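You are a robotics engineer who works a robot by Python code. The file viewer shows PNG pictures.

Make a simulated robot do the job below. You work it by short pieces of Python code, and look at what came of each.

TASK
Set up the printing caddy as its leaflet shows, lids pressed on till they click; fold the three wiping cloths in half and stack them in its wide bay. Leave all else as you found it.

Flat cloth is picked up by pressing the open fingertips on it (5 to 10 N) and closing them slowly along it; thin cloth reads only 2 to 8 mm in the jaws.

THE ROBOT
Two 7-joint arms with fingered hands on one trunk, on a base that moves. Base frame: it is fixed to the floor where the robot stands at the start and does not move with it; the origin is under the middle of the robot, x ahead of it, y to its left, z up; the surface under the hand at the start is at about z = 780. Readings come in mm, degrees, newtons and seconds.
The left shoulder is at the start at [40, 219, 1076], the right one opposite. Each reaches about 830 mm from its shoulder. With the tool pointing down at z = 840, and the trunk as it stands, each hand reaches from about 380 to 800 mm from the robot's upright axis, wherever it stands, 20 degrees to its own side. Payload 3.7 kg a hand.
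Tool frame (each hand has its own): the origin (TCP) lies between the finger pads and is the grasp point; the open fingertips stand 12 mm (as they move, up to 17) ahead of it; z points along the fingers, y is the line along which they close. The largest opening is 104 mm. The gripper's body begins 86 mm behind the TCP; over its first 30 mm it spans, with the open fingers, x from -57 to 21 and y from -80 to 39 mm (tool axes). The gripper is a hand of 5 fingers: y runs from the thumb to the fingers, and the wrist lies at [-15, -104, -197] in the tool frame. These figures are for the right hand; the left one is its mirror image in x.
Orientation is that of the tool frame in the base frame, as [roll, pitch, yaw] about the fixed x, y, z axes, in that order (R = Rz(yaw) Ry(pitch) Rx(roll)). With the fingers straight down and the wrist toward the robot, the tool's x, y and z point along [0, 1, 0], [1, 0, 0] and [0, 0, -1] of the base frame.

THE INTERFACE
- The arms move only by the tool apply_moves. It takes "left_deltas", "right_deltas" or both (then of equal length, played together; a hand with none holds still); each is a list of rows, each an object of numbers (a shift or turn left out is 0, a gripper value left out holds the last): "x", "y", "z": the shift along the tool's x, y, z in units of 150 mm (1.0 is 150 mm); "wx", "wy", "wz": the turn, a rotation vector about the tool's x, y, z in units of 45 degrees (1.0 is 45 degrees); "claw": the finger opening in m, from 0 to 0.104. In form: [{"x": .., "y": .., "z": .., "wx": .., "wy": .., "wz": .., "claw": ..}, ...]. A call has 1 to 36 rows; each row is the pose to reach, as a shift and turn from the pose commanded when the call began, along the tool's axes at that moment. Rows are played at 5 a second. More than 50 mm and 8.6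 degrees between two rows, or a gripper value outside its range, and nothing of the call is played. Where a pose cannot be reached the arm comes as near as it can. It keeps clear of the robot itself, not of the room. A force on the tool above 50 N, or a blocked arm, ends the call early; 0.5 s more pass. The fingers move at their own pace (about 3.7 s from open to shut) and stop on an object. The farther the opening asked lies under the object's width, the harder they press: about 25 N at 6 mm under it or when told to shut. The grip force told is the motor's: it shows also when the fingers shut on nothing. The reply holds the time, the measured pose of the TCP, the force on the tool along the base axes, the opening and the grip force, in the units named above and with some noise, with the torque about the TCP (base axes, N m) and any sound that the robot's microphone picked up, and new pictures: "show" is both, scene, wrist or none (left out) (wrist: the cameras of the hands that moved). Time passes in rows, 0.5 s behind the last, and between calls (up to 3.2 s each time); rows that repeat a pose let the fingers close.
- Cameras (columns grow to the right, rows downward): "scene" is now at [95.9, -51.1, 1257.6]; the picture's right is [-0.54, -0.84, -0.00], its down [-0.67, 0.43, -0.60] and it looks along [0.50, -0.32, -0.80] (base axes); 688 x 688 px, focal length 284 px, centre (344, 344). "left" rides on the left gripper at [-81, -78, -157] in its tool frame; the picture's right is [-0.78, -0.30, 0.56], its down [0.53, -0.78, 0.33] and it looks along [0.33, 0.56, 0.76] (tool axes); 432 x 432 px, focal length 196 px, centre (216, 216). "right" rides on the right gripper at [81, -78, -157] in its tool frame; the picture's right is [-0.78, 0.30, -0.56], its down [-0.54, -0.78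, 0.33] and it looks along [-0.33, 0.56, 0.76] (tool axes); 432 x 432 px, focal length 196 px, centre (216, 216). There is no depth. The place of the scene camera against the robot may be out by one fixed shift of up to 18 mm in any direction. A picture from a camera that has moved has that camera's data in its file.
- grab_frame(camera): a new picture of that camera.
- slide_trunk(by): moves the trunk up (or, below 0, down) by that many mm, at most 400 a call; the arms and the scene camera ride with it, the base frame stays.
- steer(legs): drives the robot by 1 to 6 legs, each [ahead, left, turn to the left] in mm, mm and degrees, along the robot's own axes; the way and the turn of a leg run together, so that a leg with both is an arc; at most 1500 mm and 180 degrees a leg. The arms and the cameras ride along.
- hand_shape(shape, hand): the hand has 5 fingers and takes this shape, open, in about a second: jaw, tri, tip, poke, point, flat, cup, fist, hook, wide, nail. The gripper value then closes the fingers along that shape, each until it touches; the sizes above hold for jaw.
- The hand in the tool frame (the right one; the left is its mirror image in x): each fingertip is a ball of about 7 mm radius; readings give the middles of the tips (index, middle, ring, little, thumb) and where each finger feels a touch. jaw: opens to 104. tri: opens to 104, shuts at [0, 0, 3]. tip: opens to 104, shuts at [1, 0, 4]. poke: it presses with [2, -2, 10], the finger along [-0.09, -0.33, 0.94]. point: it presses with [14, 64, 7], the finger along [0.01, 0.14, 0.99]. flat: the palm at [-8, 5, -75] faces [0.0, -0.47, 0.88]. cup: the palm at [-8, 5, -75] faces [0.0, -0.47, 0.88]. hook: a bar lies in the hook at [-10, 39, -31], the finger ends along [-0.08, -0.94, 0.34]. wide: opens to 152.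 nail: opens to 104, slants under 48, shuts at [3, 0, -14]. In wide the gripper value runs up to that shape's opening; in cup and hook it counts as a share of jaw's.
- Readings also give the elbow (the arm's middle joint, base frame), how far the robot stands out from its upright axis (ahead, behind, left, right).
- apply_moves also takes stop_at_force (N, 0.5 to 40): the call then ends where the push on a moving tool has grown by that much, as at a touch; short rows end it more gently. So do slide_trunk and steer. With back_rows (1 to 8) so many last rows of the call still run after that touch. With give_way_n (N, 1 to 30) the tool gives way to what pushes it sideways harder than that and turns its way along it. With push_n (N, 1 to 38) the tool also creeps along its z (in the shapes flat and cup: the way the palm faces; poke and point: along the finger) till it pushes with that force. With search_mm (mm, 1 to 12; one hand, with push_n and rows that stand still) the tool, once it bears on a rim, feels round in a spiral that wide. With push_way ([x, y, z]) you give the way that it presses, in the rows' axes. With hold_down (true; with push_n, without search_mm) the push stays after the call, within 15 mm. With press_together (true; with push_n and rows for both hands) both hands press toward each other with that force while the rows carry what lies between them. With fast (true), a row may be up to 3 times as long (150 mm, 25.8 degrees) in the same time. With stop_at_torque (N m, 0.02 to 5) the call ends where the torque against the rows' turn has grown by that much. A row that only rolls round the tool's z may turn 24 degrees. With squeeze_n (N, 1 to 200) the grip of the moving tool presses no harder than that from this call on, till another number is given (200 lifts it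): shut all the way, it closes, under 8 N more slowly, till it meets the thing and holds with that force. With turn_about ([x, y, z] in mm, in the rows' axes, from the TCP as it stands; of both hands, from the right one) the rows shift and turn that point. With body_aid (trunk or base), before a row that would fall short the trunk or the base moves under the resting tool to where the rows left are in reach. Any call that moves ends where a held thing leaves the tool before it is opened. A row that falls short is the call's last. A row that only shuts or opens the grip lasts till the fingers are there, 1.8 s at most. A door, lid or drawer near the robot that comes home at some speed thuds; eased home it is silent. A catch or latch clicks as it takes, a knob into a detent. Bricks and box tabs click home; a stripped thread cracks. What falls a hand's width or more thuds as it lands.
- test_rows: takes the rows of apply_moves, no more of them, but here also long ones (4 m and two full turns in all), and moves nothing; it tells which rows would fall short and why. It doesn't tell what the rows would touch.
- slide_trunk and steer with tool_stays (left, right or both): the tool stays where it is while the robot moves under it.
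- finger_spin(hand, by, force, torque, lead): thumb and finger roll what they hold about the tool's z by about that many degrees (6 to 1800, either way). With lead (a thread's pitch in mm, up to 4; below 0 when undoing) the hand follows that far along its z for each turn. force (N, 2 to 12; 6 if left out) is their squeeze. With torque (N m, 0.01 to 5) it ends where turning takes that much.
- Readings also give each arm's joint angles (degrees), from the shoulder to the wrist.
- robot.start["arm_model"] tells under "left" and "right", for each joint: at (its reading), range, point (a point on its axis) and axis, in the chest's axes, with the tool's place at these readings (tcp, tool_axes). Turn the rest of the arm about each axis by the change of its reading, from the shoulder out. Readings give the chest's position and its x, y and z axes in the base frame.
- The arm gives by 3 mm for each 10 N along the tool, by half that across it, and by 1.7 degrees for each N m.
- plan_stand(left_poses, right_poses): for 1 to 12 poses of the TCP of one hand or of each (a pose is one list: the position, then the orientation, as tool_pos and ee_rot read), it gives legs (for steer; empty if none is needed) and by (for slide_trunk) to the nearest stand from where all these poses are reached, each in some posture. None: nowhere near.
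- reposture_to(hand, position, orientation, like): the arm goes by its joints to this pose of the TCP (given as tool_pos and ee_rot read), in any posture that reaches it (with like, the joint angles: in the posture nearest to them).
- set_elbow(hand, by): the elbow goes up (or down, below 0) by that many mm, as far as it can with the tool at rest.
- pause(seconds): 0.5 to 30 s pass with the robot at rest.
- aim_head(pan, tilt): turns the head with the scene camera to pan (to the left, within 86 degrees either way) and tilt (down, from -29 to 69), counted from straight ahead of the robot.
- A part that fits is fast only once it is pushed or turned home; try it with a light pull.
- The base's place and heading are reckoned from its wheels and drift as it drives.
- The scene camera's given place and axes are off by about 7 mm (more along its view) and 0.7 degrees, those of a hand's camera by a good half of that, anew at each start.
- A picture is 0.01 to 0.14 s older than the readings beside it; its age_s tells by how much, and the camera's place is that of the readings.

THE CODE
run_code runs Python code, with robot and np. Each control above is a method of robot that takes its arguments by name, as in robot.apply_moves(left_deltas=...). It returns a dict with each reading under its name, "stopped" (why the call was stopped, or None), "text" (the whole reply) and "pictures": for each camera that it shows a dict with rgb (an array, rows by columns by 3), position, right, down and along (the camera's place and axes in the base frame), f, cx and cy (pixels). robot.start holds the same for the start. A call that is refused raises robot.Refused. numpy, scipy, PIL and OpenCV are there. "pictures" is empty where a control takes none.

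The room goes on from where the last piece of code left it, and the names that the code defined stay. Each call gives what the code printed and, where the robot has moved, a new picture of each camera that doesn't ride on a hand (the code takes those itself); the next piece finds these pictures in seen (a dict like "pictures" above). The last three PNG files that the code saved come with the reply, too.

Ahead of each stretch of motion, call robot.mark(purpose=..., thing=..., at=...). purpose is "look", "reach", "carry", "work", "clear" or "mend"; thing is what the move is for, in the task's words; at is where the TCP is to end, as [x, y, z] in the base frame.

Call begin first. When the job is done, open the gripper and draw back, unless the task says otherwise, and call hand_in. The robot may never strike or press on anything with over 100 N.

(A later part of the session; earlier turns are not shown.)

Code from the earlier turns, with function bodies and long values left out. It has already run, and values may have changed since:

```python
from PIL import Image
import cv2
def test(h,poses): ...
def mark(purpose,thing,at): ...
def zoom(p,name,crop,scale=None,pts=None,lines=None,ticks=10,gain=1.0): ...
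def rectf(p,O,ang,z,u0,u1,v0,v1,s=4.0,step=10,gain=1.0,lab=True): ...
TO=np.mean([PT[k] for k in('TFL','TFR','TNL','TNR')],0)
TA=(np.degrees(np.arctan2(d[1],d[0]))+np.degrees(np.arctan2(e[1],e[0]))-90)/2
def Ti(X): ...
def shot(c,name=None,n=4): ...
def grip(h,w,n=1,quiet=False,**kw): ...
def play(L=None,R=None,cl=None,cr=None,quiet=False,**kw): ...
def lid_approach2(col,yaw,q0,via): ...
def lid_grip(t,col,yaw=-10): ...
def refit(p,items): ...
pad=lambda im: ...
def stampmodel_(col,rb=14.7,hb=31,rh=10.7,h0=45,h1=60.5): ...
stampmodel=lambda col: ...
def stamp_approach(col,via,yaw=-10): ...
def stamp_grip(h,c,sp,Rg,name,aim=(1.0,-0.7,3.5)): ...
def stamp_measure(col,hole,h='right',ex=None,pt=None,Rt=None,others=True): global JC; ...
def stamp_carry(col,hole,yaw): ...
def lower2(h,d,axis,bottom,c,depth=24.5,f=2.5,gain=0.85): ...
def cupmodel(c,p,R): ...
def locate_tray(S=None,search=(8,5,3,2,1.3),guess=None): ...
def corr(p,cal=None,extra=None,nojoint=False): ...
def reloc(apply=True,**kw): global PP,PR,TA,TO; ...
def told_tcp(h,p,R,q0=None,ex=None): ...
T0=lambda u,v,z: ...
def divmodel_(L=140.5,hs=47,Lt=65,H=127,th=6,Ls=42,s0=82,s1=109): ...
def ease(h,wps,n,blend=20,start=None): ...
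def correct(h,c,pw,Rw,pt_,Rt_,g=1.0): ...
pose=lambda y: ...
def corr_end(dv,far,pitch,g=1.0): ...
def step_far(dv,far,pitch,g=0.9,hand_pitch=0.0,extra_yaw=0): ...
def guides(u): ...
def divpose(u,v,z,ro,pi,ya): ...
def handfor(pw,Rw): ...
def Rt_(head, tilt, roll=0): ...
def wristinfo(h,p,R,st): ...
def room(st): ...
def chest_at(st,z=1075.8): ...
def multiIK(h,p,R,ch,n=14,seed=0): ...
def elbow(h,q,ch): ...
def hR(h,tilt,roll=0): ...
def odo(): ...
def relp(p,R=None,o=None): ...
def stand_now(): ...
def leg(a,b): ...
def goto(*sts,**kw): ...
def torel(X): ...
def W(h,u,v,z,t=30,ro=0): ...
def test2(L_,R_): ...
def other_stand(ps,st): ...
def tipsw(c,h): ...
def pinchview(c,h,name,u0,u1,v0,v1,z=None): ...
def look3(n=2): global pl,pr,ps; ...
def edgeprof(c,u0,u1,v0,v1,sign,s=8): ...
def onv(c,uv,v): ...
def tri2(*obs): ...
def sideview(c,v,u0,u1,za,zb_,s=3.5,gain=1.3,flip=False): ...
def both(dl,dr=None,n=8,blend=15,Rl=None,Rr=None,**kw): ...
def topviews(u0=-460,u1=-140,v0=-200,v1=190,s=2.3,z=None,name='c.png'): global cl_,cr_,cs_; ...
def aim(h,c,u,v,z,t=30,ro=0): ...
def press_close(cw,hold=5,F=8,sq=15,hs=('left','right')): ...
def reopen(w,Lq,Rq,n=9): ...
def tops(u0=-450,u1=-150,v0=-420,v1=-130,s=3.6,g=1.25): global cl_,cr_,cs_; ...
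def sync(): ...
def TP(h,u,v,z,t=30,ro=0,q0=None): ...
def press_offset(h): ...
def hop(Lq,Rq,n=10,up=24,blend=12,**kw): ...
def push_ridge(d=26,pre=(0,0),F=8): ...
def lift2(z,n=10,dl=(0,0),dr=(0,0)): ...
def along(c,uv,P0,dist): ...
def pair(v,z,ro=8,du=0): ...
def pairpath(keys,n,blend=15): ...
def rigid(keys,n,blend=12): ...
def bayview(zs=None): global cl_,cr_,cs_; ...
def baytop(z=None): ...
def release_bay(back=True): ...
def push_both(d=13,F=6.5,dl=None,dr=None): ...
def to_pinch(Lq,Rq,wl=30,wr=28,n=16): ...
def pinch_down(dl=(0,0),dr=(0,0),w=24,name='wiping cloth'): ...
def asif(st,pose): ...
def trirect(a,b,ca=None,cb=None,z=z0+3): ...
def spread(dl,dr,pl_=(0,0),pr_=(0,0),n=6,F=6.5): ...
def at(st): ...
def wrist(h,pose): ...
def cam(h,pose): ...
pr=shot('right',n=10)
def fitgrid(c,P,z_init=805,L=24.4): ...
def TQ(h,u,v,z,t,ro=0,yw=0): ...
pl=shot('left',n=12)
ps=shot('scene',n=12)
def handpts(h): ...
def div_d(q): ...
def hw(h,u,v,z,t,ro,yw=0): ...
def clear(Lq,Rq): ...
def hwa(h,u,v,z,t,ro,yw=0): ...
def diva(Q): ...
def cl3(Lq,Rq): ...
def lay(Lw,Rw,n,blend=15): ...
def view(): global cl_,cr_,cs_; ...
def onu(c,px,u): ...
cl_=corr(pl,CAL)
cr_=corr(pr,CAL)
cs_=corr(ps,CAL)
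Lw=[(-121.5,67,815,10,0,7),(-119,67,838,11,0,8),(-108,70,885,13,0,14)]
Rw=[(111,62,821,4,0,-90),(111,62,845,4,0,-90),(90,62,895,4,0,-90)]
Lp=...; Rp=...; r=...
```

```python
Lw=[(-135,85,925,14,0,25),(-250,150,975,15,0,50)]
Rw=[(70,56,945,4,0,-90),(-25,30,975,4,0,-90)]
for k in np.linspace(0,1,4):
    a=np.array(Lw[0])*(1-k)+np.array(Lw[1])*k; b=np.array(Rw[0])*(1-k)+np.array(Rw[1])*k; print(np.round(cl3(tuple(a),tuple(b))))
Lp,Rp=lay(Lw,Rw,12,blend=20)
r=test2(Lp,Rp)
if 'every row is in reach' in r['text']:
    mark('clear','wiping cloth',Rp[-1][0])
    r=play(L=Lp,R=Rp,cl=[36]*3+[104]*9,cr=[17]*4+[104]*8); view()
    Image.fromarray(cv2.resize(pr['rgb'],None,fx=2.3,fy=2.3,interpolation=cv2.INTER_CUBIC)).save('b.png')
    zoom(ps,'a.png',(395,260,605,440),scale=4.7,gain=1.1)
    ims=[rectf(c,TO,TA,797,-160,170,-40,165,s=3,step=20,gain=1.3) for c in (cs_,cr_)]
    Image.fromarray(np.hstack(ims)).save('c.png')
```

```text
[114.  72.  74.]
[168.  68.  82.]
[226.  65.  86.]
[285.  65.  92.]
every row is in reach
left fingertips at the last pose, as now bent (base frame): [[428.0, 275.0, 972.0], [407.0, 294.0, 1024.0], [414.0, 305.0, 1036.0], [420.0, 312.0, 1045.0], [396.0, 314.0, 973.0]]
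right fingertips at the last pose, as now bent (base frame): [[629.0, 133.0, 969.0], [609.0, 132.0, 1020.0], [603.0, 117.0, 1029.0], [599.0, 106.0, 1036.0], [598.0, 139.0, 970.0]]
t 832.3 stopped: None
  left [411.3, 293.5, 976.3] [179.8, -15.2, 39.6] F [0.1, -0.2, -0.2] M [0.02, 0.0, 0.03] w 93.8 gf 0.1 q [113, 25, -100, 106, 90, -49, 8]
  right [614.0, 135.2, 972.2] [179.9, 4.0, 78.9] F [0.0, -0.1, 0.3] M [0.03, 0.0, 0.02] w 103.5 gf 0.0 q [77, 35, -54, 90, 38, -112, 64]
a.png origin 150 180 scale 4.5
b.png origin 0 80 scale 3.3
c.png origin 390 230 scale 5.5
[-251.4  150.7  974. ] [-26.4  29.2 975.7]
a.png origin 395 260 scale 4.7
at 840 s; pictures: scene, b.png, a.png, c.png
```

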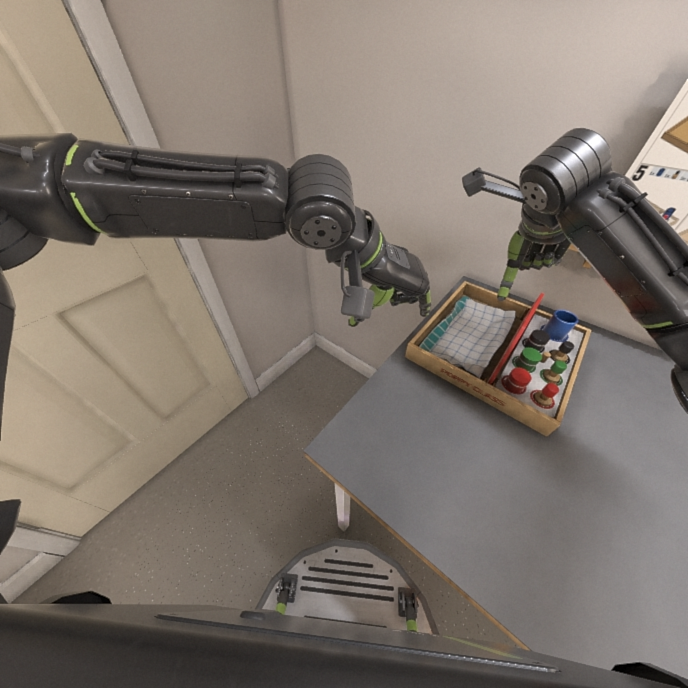

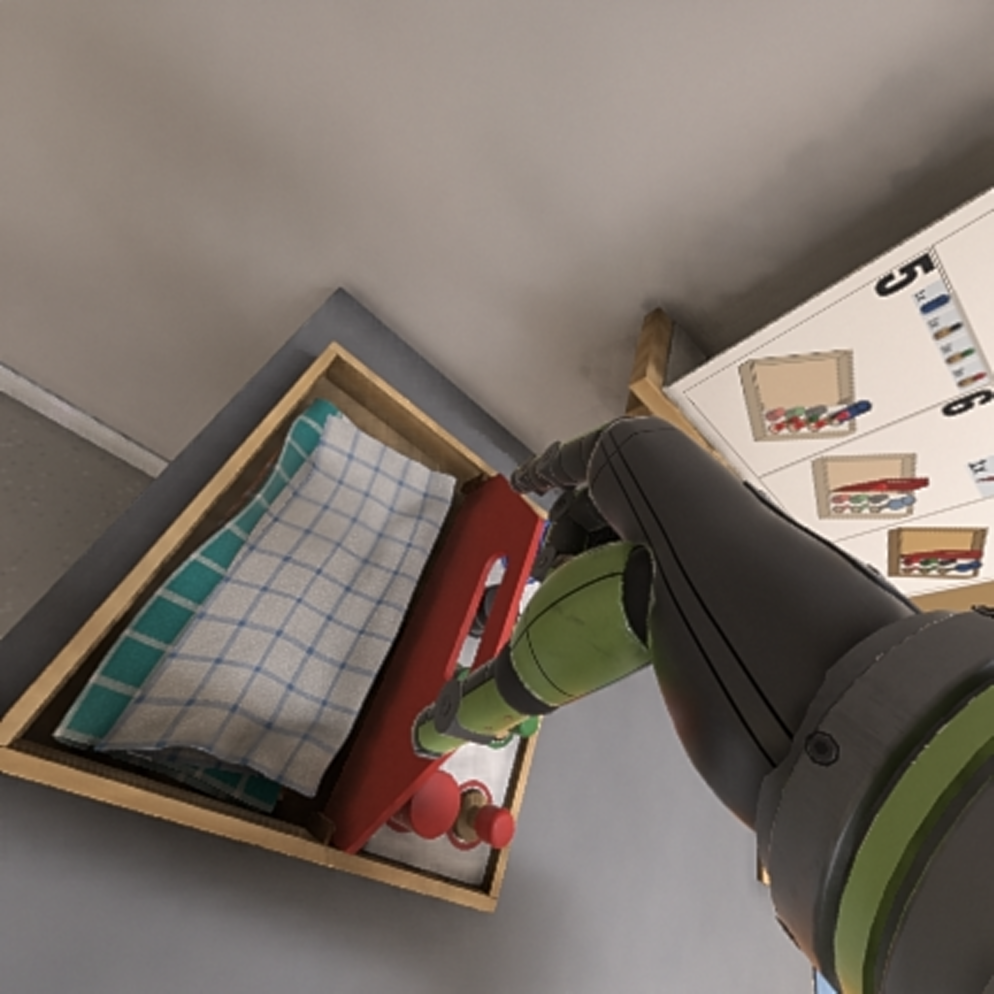

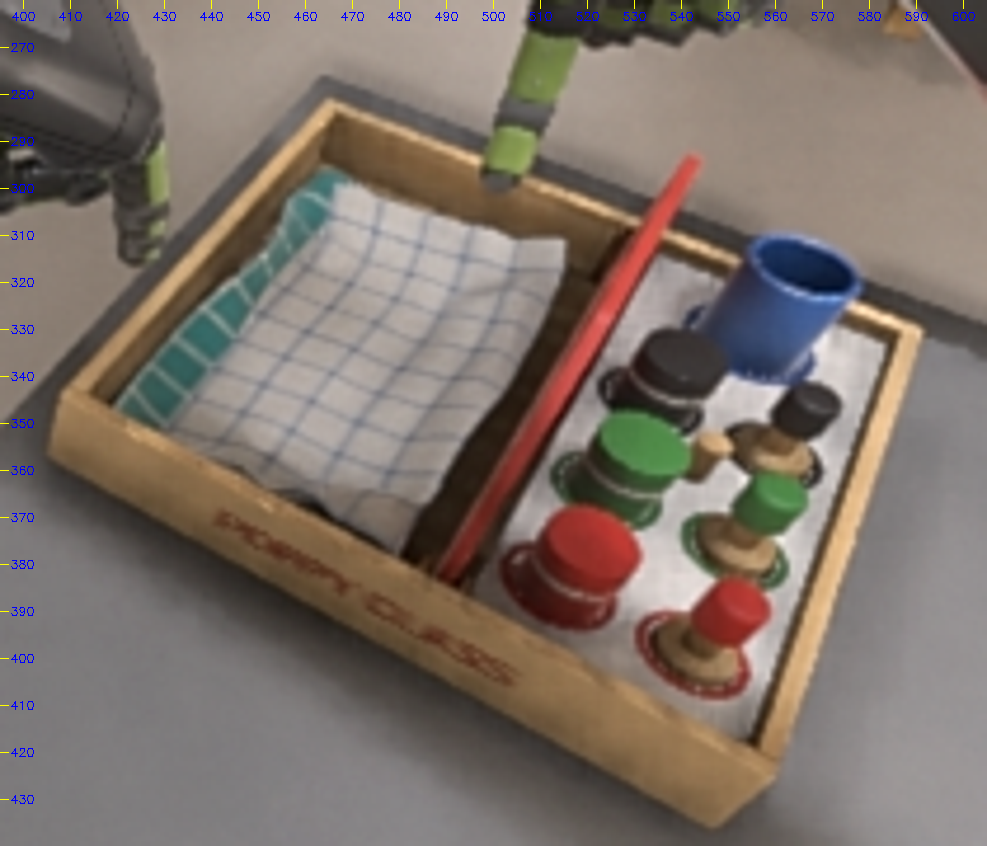

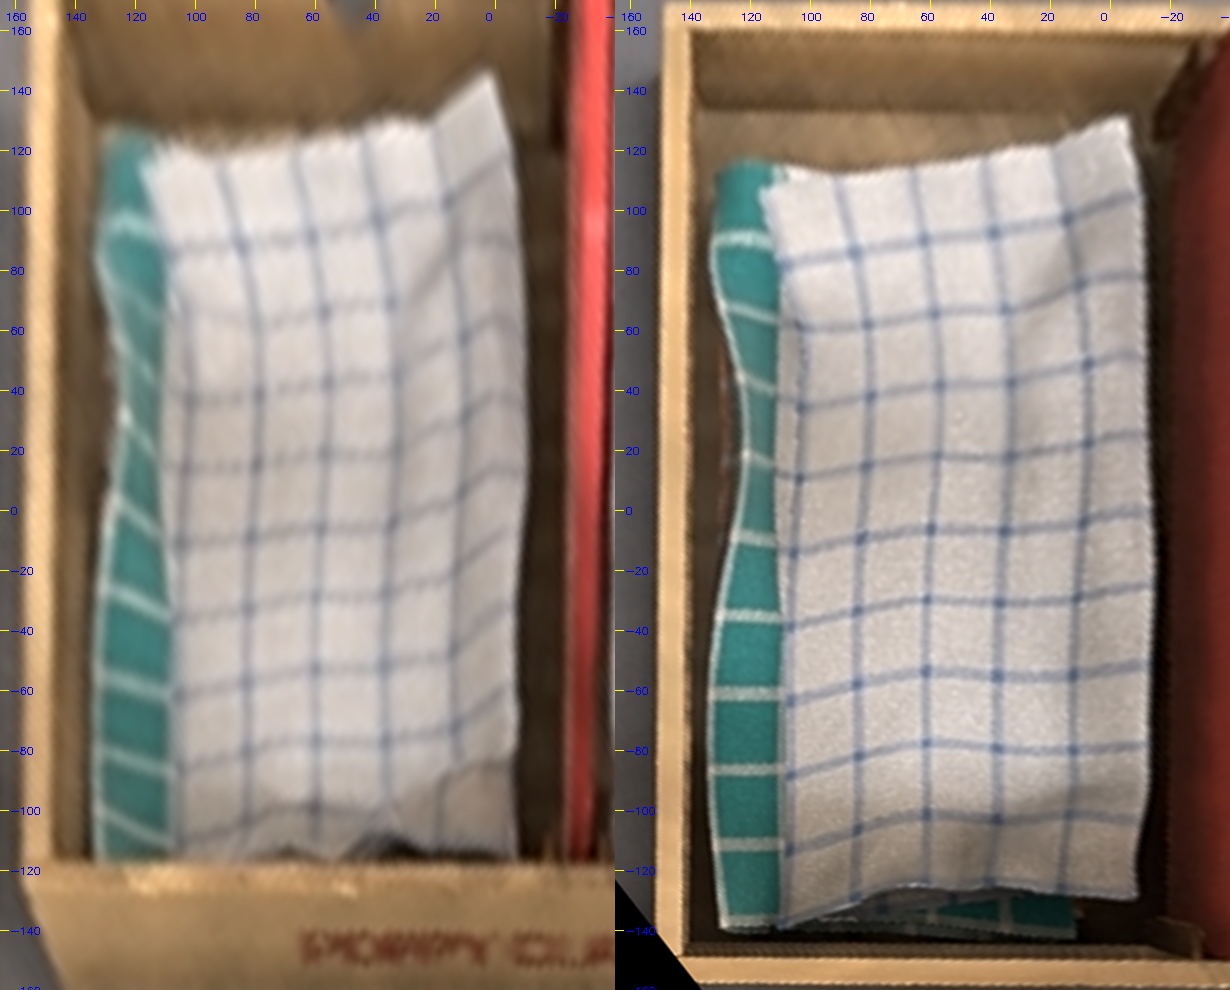

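```python
zoom(pr,'b.png',(0,260,170,380),scale=5.8,gain=2.0)
Rp=ease('right',[TQ('right',-230,-70,1000,4,0,-80)],10)
r=test('right',Rp)
if 'every row is in reach' in r['text']:
    mark('clear','wiping cloth',Rp[-1][0])
    r=play(R=Rp)
    pr2=shot('right',n=4); ps=shot('scene',n=4)
    Image.fromarray(cv2.resize(pr2['rgb'],None,fx=2.3,fy=2.3,interpolation=cv2.INTER_CUBIC)).save('a.png')
    zoom(ps,'c.png',(395,260,605,440),scale=4.7,gain=1.1)
```

```text
b.png origin 0 260 scale 5.8
every row is in reach
right fingertips at the last pose, as now bent (base frame): [[453.0, 75.0, 998.0], [391.0, 70.0, 1047.0], [388.0, 55.0, 1056.0], [386.0, 43.0, 1063.0], [335.0, 77.0, 999.0]]
t 845.1 stopped: None
  right [395.5, 76.5, 1000.4] [179.7, 3.8, 88.9] F [0.0, -0.2, 0.1] M [0.03, -0.03, 0.02] w 103.5 gf 0.1 q [116, 58, -88, 140, 82, -108, 100]
c.png origin 395 260 scale 4.7
at 850 s; pictures: scene, b.png, a.png, c.png
```

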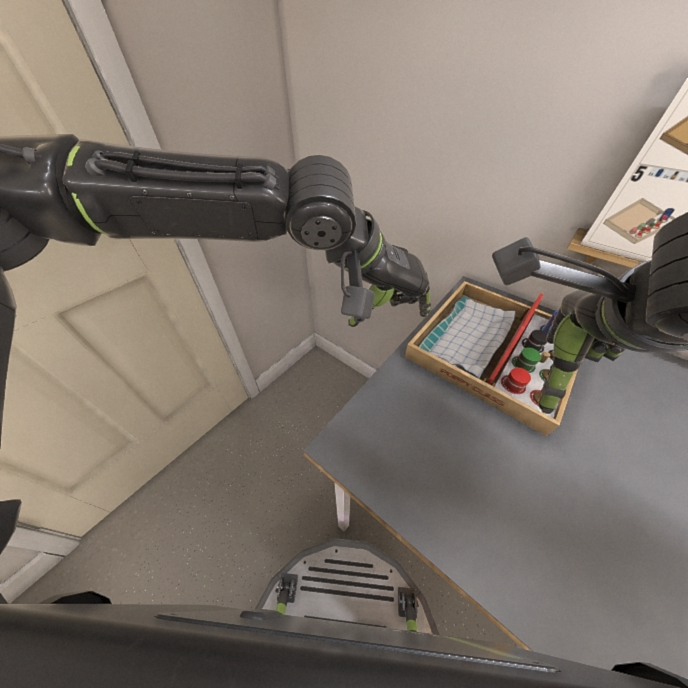

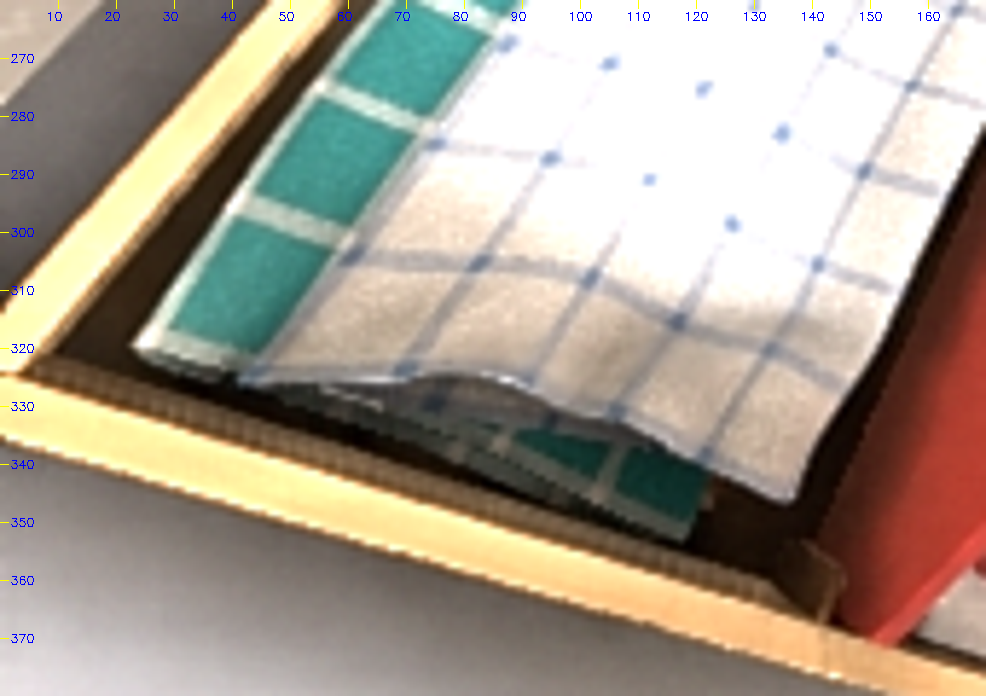

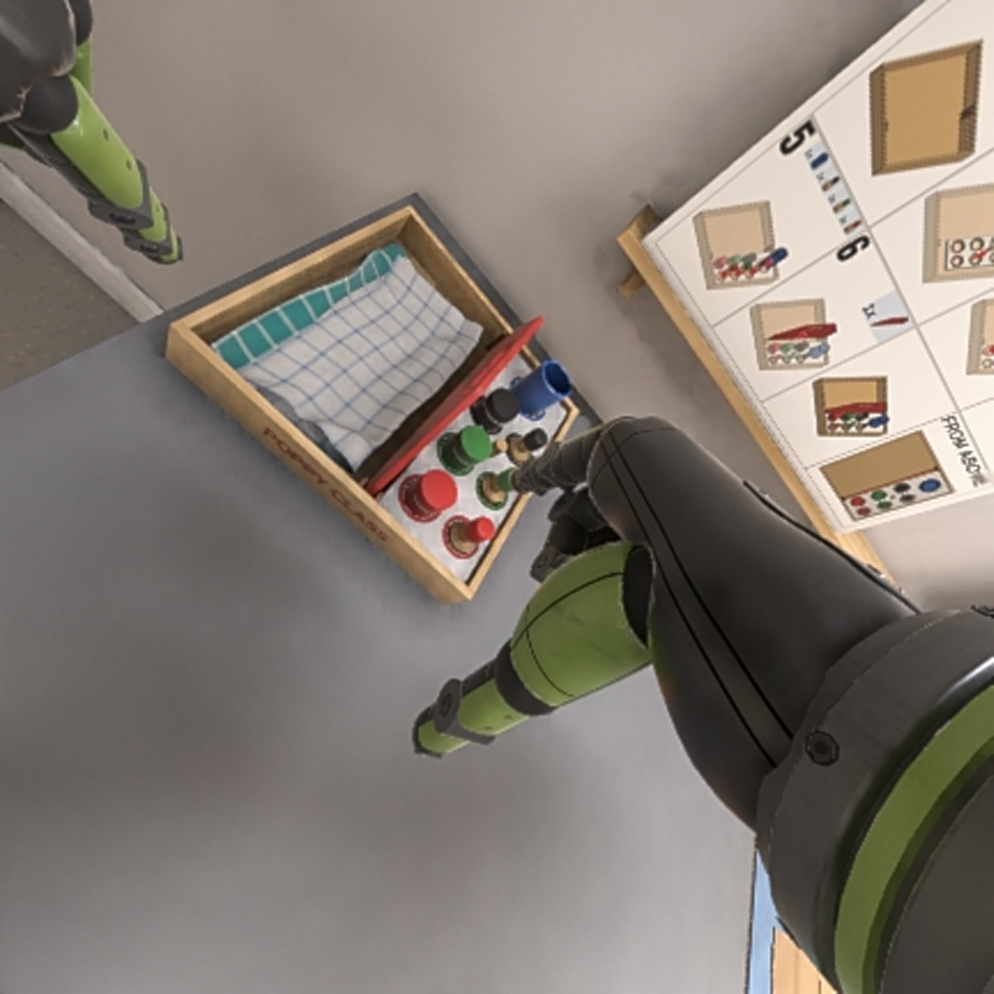

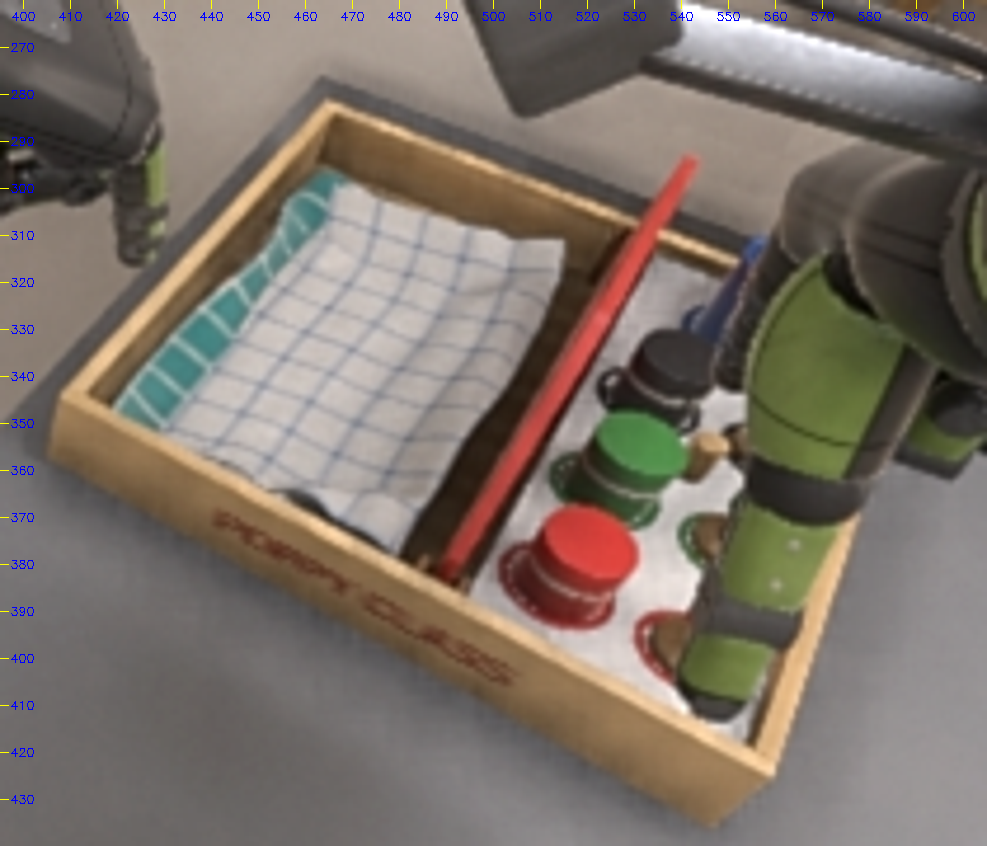

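Request:
hand_in()

```text
Handed in.
```

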